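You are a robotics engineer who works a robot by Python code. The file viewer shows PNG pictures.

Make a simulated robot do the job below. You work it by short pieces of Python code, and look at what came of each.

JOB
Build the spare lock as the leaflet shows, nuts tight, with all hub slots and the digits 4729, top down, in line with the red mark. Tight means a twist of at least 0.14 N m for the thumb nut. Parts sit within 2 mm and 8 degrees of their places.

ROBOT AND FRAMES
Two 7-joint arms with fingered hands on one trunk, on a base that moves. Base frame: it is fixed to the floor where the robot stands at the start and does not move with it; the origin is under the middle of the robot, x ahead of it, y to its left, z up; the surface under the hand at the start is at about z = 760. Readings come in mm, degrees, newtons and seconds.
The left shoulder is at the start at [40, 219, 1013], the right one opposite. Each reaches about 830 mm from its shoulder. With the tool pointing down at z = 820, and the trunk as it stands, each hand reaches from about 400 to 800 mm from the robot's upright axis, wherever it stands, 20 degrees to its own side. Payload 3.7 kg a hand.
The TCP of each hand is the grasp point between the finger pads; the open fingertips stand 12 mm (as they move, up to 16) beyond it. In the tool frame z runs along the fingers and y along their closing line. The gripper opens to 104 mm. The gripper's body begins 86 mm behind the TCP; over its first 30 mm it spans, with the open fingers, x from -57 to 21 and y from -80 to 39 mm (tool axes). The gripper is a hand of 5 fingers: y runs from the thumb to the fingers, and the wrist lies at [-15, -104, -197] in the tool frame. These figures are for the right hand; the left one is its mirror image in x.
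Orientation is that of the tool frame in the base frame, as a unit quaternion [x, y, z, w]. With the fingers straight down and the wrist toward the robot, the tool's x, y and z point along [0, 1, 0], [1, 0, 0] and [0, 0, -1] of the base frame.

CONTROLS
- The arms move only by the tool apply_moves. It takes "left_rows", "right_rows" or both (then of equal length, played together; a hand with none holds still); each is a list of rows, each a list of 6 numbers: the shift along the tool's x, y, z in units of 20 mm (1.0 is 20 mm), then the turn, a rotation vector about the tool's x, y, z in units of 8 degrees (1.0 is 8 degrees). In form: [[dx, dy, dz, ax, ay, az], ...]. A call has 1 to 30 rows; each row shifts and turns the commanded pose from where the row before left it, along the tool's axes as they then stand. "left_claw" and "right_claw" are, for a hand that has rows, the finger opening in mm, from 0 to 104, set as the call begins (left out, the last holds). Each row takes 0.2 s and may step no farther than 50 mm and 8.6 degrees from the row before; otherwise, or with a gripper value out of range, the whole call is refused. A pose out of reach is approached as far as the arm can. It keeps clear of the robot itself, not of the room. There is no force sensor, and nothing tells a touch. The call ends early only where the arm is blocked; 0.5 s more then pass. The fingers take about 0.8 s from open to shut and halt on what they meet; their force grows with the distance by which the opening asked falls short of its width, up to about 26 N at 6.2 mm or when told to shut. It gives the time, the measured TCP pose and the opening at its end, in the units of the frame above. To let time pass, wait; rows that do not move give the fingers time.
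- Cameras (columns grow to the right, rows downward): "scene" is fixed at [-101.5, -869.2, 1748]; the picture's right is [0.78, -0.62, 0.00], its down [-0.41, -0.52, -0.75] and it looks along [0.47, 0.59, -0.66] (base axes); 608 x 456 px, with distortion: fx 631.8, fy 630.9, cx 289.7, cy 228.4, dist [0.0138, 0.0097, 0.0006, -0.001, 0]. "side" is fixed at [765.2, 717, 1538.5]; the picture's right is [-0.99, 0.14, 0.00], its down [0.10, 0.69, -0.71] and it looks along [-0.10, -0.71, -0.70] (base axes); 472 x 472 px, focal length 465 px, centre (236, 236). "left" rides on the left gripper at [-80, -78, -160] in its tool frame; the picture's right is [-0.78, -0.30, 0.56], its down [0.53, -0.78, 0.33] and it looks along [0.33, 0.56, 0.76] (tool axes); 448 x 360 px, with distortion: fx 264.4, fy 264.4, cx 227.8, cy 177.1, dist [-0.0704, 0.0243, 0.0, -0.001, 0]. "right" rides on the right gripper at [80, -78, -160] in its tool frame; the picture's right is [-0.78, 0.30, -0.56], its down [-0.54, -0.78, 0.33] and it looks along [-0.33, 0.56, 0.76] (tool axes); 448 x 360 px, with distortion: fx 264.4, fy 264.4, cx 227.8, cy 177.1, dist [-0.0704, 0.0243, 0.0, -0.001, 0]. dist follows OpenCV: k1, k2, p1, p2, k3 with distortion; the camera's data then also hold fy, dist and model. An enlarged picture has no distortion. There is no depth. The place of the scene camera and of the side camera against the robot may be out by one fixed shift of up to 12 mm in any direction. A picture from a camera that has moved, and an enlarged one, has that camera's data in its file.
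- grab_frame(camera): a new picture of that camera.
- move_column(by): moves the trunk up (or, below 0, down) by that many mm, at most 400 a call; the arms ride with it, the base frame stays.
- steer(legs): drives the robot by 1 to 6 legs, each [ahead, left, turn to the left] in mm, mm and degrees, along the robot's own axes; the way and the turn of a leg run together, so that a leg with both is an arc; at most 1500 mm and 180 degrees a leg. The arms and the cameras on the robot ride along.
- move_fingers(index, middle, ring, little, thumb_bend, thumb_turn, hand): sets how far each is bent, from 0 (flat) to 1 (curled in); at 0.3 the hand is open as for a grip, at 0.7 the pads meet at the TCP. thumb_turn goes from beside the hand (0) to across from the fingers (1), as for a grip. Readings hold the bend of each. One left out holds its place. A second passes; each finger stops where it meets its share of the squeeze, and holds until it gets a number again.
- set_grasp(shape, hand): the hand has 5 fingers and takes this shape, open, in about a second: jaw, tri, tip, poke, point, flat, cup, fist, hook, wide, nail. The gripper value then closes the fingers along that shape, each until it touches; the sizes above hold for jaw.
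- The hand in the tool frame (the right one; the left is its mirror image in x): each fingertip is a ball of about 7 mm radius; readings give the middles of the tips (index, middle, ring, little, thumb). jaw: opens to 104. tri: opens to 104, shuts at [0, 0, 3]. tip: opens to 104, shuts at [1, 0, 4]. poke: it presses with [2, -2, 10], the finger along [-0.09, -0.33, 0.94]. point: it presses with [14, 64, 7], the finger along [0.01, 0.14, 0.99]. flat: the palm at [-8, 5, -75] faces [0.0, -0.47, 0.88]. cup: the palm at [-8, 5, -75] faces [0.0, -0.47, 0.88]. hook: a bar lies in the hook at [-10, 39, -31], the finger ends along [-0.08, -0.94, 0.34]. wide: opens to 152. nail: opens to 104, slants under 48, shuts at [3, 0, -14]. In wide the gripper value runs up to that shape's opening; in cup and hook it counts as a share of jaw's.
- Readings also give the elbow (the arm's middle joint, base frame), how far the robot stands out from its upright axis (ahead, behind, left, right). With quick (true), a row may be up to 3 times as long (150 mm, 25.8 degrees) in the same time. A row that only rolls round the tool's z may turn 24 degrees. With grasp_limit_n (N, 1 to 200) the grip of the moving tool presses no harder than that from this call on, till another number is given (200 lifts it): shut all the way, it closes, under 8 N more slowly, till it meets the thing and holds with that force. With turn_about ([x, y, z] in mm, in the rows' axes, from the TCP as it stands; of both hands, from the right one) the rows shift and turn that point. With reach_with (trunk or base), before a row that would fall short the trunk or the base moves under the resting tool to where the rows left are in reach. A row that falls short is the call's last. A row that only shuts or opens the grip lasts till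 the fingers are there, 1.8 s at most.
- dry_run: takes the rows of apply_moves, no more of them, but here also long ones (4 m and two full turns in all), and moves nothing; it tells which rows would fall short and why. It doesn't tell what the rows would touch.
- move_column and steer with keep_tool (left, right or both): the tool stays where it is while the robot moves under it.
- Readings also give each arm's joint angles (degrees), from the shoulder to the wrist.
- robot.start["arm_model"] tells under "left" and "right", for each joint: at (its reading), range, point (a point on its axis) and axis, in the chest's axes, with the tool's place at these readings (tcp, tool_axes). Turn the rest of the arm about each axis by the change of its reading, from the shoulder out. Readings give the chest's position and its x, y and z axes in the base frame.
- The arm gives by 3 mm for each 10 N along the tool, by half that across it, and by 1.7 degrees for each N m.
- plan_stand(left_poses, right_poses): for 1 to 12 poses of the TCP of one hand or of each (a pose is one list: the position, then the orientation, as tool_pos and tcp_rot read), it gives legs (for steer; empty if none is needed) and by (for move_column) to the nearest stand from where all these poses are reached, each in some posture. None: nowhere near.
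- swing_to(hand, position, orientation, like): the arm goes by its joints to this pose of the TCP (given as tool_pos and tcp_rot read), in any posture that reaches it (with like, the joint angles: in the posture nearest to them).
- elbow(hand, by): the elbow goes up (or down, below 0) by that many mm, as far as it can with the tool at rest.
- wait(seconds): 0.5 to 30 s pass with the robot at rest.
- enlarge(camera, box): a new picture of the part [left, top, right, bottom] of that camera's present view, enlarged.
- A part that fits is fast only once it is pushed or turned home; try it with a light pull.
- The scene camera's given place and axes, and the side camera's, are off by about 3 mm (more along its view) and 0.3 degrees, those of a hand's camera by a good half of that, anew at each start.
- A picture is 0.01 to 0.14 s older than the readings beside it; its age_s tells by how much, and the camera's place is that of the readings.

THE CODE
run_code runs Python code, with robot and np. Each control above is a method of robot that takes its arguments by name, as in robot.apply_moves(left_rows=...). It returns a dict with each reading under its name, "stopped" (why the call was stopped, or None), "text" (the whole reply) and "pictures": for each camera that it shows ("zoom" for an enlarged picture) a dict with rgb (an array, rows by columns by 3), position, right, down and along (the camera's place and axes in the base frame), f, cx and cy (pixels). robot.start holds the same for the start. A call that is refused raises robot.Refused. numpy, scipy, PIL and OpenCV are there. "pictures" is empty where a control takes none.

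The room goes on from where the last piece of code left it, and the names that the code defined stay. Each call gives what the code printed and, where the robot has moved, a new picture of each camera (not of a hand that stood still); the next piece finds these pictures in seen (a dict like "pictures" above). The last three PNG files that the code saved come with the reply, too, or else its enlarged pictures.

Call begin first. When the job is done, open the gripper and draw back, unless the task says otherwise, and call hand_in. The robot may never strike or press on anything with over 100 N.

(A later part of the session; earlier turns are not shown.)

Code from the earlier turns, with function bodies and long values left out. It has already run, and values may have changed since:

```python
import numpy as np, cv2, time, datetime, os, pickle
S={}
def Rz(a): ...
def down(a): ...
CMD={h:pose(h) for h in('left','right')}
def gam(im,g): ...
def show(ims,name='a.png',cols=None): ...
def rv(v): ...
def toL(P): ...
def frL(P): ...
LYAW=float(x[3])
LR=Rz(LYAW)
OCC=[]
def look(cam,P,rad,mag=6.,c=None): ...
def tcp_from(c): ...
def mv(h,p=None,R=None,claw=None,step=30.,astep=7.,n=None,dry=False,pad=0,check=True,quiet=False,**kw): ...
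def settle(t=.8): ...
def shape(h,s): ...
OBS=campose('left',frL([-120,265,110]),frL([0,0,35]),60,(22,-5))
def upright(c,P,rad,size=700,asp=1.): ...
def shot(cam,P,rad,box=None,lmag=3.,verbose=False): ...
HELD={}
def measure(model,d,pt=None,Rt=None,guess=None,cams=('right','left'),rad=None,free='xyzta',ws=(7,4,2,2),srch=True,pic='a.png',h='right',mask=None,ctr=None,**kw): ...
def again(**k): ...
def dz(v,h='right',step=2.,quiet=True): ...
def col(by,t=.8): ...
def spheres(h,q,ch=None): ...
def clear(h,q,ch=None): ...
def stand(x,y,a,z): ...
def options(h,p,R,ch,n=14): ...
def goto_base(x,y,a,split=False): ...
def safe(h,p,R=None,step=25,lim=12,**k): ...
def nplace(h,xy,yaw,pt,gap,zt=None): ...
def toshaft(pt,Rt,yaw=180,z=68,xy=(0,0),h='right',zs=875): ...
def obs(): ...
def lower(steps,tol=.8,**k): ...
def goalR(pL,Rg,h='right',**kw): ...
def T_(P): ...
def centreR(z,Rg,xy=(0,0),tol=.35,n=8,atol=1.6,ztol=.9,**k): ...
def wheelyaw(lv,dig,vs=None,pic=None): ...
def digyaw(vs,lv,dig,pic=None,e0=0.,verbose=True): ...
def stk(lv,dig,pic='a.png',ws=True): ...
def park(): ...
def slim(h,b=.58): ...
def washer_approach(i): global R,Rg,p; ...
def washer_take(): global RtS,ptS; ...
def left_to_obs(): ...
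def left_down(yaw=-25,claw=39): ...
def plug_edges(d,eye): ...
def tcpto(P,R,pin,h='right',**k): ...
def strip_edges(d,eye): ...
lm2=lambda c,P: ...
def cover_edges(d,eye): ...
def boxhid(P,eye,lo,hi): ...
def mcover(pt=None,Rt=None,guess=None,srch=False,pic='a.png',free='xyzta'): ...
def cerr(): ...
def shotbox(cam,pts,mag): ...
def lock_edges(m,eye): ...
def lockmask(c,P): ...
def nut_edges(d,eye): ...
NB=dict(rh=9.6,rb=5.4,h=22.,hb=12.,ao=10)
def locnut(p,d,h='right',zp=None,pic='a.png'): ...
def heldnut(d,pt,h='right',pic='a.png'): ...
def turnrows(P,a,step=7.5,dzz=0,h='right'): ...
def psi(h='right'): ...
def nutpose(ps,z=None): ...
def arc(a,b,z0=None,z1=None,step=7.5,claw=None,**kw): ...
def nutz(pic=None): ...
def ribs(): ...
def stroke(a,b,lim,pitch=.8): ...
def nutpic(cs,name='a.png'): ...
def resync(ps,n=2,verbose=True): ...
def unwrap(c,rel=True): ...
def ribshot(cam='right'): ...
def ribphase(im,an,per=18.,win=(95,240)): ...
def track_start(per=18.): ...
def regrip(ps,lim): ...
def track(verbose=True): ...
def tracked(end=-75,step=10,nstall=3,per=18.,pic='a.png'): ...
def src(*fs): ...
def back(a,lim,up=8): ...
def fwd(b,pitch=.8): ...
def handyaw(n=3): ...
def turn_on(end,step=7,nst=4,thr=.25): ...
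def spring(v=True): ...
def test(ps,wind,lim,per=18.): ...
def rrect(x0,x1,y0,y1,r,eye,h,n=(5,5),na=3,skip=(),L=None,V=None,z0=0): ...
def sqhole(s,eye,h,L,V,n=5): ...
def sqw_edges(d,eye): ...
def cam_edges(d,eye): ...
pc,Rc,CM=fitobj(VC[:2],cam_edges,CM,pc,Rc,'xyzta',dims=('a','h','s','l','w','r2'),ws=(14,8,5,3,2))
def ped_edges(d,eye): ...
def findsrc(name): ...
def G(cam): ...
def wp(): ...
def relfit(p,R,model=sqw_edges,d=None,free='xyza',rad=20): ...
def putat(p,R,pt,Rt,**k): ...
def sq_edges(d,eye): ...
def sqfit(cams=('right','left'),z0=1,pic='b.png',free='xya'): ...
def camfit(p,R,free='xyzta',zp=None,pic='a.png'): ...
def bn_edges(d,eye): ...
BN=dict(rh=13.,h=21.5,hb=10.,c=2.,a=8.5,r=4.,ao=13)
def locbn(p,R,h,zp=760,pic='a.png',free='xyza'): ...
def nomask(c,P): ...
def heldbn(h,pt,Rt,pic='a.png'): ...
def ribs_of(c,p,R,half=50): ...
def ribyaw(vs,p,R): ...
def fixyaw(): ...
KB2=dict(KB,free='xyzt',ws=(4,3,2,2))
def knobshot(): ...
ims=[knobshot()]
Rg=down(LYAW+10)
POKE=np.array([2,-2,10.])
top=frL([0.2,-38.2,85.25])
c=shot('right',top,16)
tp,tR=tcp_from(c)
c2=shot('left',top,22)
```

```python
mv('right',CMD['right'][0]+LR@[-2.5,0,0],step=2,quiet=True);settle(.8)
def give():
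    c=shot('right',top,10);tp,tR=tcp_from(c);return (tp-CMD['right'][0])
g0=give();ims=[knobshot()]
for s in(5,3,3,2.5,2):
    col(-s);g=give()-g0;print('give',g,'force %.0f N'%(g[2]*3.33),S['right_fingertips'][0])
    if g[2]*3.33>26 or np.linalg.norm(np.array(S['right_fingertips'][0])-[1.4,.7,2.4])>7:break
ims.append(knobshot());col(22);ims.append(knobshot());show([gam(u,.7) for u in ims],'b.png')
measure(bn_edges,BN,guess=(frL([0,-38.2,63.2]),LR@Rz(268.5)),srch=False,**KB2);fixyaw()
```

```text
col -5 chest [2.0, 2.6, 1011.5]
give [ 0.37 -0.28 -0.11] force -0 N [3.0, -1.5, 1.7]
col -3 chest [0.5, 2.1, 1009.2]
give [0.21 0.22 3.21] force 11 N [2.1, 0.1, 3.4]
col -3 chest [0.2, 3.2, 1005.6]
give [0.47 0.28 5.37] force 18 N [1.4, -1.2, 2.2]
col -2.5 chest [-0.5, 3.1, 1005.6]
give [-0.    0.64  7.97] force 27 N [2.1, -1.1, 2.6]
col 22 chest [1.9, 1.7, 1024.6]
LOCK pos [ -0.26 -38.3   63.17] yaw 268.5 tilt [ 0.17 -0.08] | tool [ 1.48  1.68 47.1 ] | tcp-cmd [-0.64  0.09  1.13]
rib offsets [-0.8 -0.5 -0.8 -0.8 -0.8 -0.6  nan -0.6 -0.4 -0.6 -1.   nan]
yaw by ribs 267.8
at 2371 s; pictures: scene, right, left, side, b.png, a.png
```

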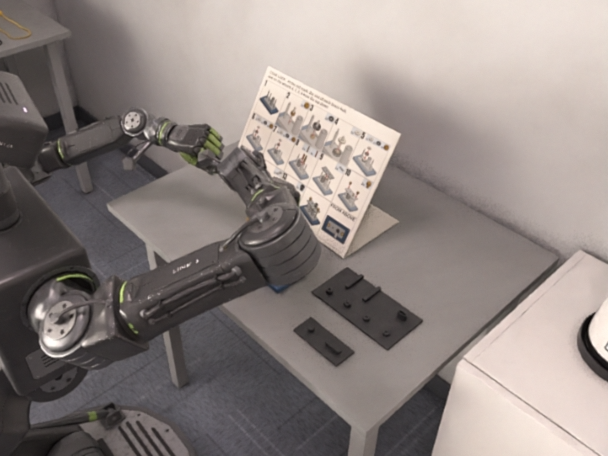

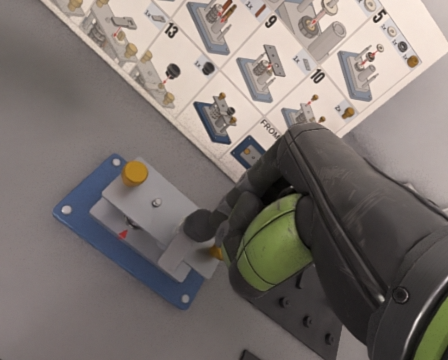

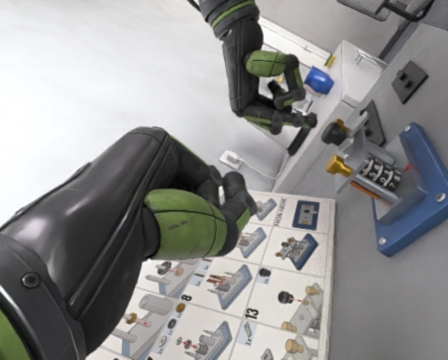

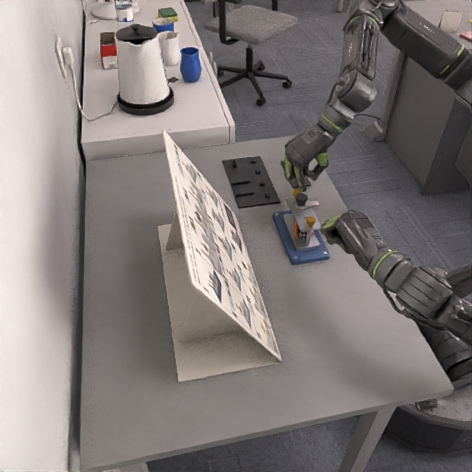

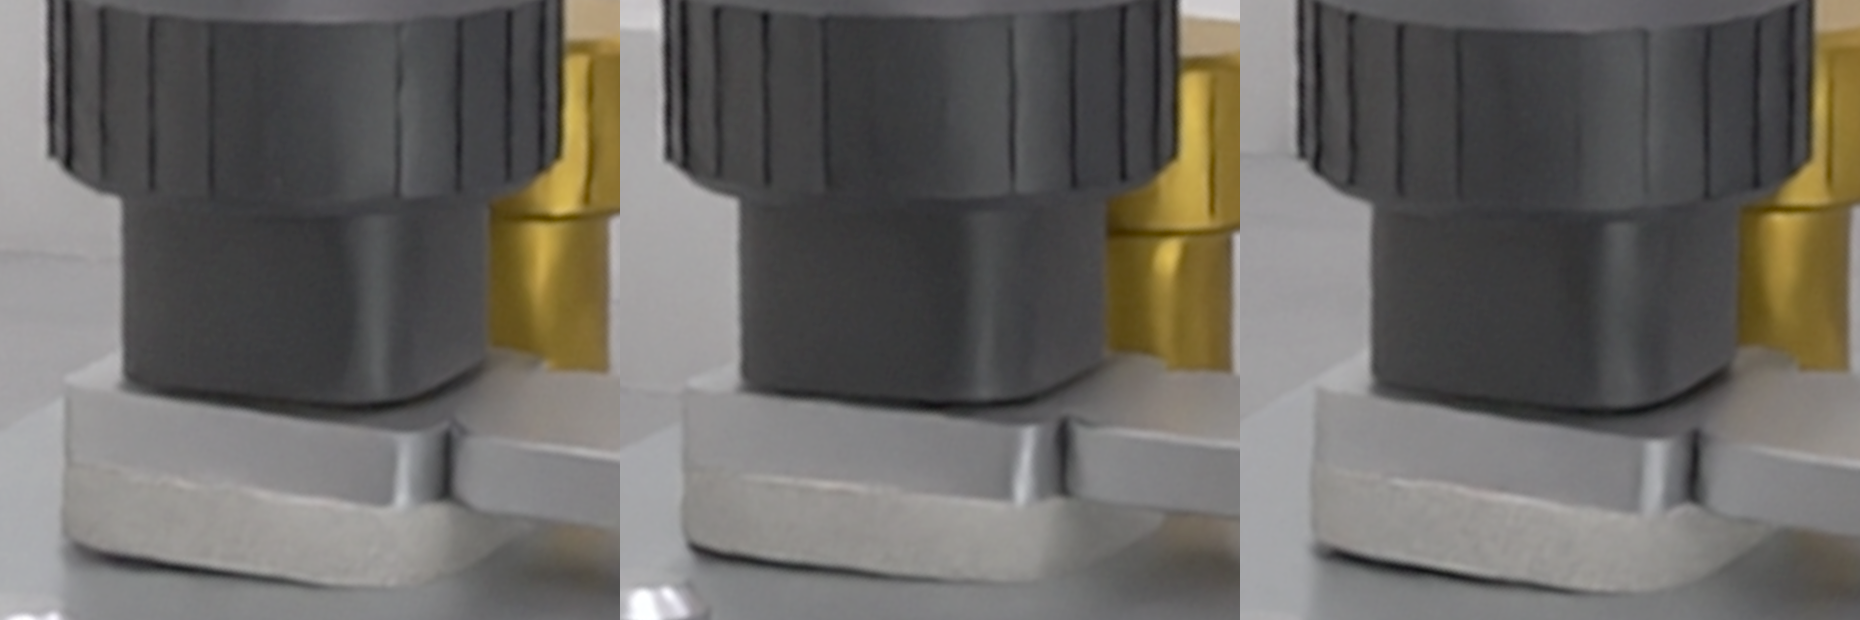

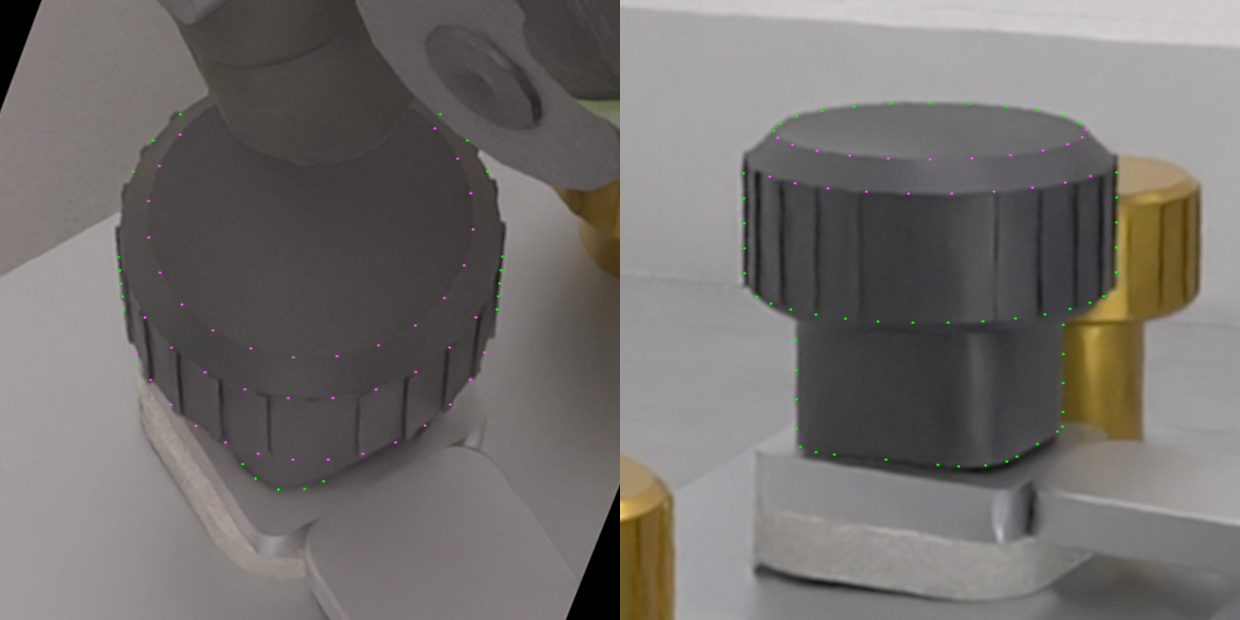

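```python
dz(25,step=8);shape('right','jaw')
mv('right',[455,-150,915],down(35),step=20)
obs();settle(1)
print(findsrc('stk'),findsrc('campose'))
vl=shot('left',frL([0,0,22]),30);vr=shot('right',frL([0,0,22]),30);vs_=shot('scene',frL([0,0,22]),30)
for lv,dg in enumerate((9,2,7,4)):digyaw([vl],lv,dg)
show([gam(upright(v,frL([0,0,24]),34,640)['rgb'],.7) for v in(vl,vr,vs_)],'b.png')
measure(cam_edges,CM,guess=(frL([0,-38.2,59.1]),LR@rv([0,-2,0])@Rz(179)),rad=28,ctr=[14,0,2],ws=(5,3,2,2),srch=False)
```

```text
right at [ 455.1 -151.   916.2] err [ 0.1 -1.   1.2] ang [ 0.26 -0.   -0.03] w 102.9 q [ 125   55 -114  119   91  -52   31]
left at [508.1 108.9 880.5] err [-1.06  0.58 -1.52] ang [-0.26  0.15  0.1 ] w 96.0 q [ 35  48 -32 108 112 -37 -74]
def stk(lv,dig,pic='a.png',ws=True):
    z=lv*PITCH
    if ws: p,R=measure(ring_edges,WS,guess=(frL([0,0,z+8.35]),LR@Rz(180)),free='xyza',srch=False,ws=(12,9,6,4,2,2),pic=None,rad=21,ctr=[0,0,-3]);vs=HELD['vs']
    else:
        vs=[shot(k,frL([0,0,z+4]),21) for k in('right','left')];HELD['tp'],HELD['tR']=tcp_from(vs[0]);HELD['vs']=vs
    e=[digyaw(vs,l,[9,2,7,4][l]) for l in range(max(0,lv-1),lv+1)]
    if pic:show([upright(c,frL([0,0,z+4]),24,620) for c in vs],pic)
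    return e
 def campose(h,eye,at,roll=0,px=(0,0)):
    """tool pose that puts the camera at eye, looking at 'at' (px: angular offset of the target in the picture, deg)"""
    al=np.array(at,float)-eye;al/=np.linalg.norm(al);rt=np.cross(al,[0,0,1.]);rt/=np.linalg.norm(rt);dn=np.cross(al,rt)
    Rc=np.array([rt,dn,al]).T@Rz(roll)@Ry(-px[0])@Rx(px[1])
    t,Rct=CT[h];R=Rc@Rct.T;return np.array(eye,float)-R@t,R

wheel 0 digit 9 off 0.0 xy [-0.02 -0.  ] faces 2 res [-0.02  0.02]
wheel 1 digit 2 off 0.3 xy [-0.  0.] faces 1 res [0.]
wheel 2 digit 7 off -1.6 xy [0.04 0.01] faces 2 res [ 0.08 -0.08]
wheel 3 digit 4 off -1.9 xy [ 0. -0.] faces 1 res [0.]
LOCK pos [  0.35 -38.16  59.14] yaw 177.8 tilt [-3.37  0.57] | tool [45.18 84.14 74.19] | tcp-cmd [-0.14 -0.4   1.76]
at 2377 s; pictures: scene, right, left, side, b.png, a.png
```

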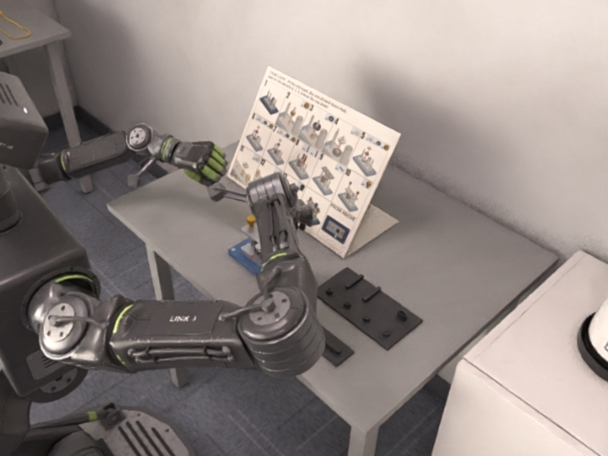

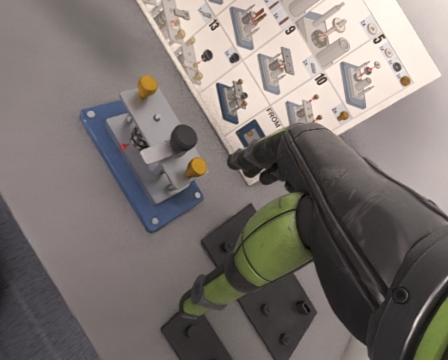

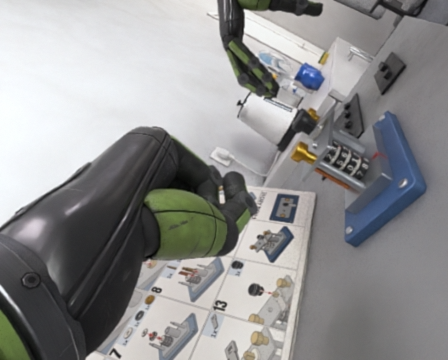

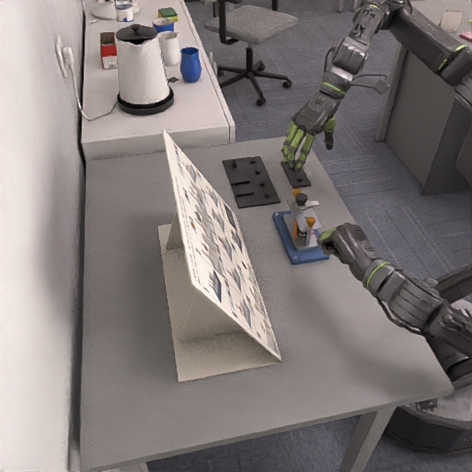

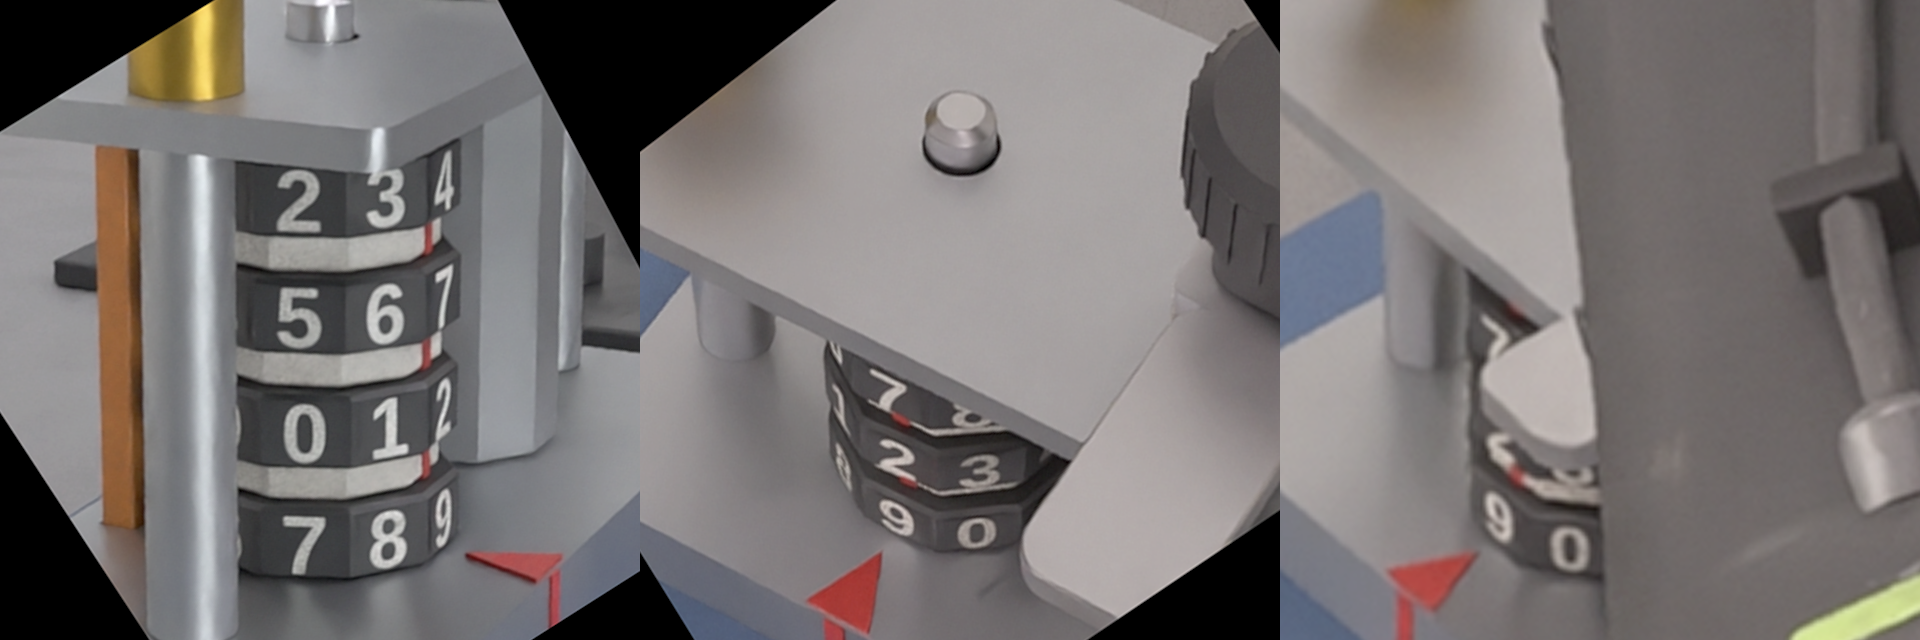

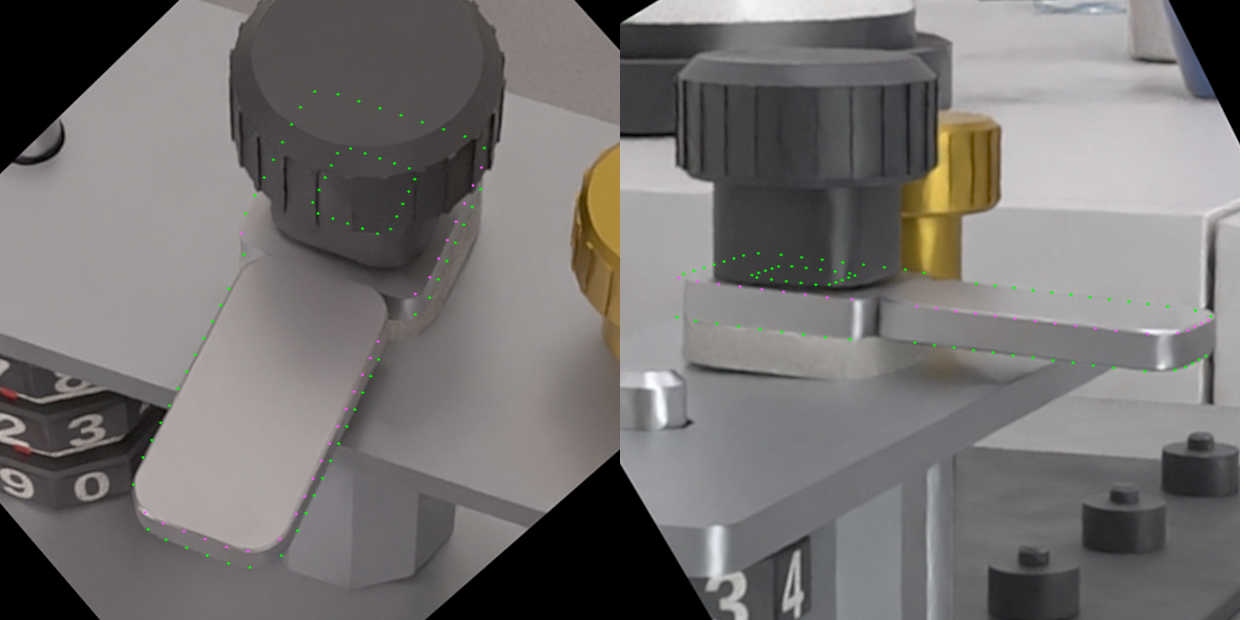

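```python
OCC.extend([(0,-38,13.3,73.5,85.3),(0,-38,9.2,63.3,73.5)])
measure(cam_edges,CM,guess=(frL([0,-38.2,59.1]),LR@rv([0,-2.5,0])@Rz(178.5)),rad=28,ctr=[14,0,2],ws=(5,3,2,2),srch=False,pic=None)
o=OCC[:];OCC[:]=[u for u in o if u[1] not in(30,-70)]
for y in(30,-70):measure(nut_edges,NB,guess=(frL([0,y,54.2]),np.eye(3)),rad=17,ctr=[0,0,9],free='xyz',srch=False,pic=None)
OCC[:]=o
mv('left',CMD['left'][0]+[-20,40,50],step=20,quiet=True);mv('left',[400,330,980],OBS[1],step=25,quiet=True);shape('left','jaw');mv('left',claw=104,grasp_limit_n=200,quiet=True)
mv('right',[430,-300,980],down(20),claw=104,step=25,grasp_limit_n=200,quiet=True);mv('right',[330,-430,1000],down(0),step=25);settle(3)
s0=robot.start['pictures'];a1,a2=G('scene'),G('side')
show([s0['scene']['rgb'],a1['rgb']],'a.png');show([s0['side']['rgb'],a2['rgb']],'b.png')
cz=look('scene',frL([0,-20,40]),75);cy=look('side',frL([0,-20,40]),75);show([gam(upright(v,frL([0,-20,40]),80,760)['rgb'],.75) for v in(cz,cy)],'c.png')
```

```text
LOCK pos [  0.37 -38.12  59.21] yaw 177.9 tilt [-3.48  0.5 ] | tool [45.2  84.19 74.15] | tcp-cmd [-0.15 -0.4   1.79]
LOCK pos [ 0.1  30.01 54.17] yaw 355.8 tilt [0. 0.] | tool [103.94 118.69  79.21] | tcp-cmd [-0.12 -0.41  1.75]
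LOCK pos [  0.16 -69.96  54.18] yaw 355.8 tilt [0. 0.] | tool [17.91 67.77 79.15] | tcp-cmd [-0.15 -0.4   1.77]
right at [ 328.2 -428.6 1000.5] err [-1.8  1.4  0.5] ang [ 0.08 -0.08  0.16] w 102.9 q [ 146   99 -100  120   91  -99   22]
at 2390 s; pictures: scene, right, left, side, a.png, b.png, c.png
```

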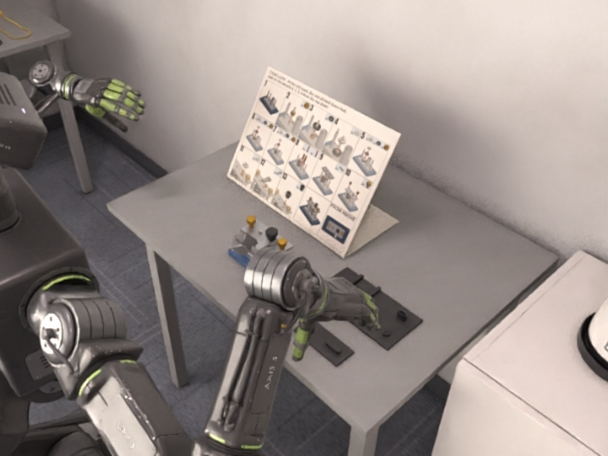

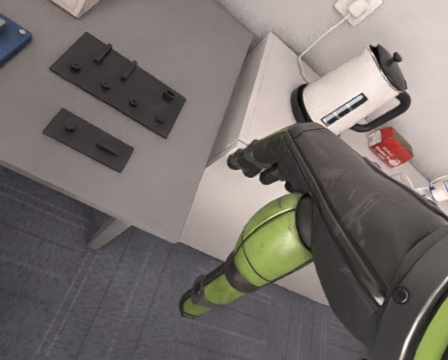

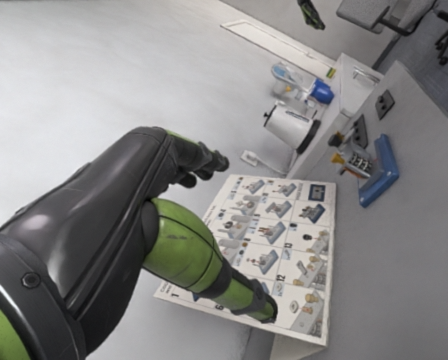

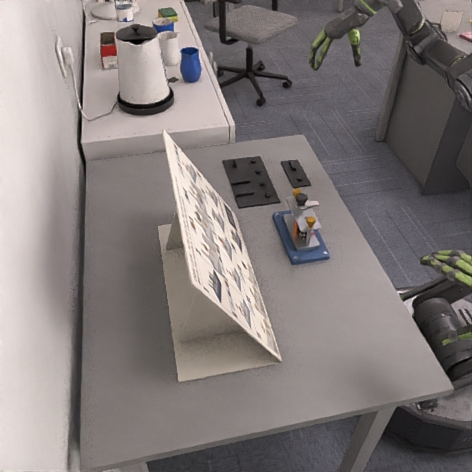

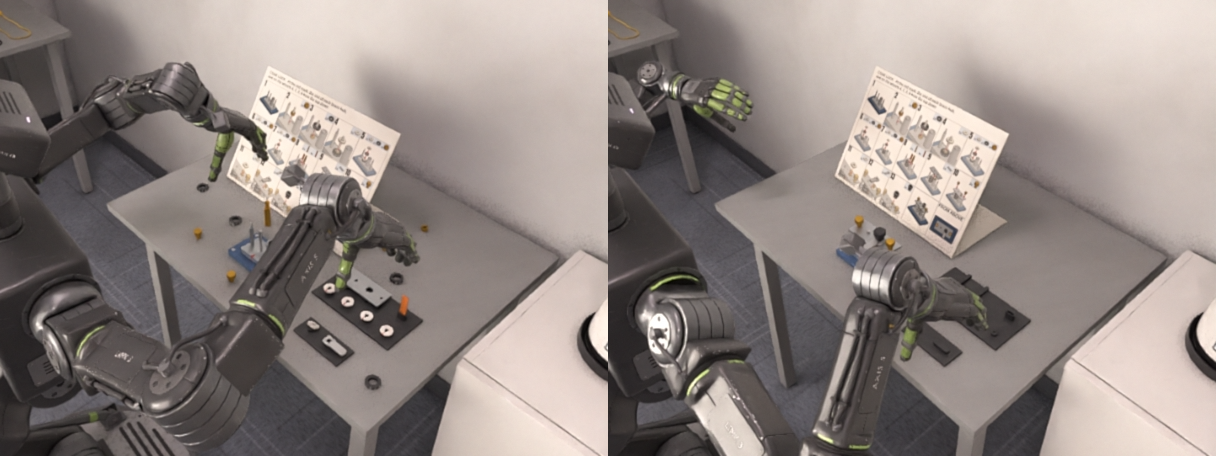

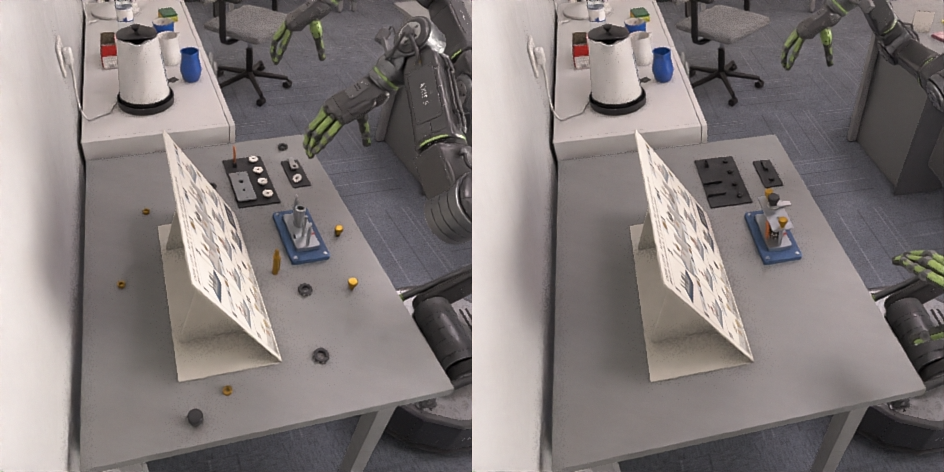

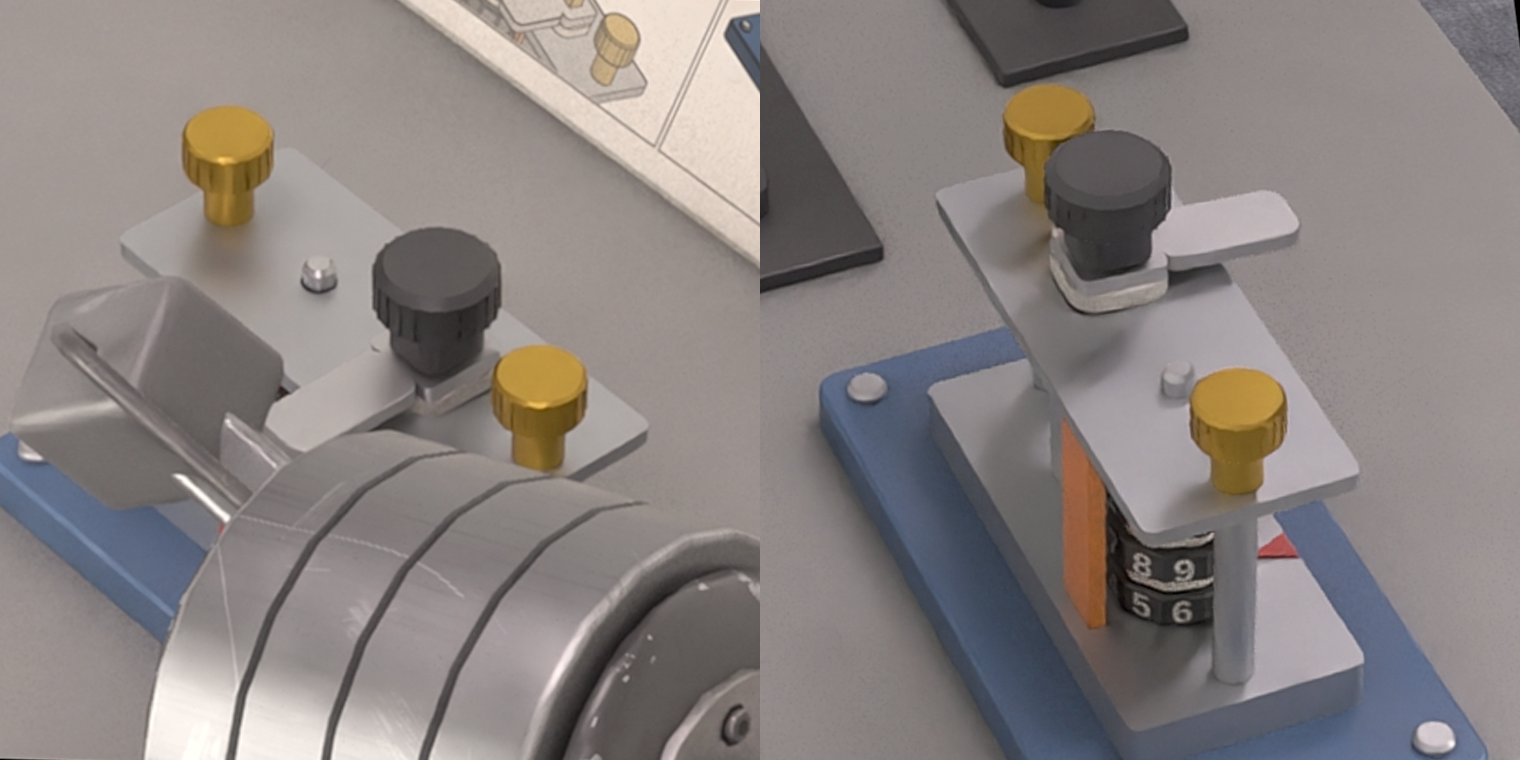

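Request:
hand_in()

```text
Handed in.
```

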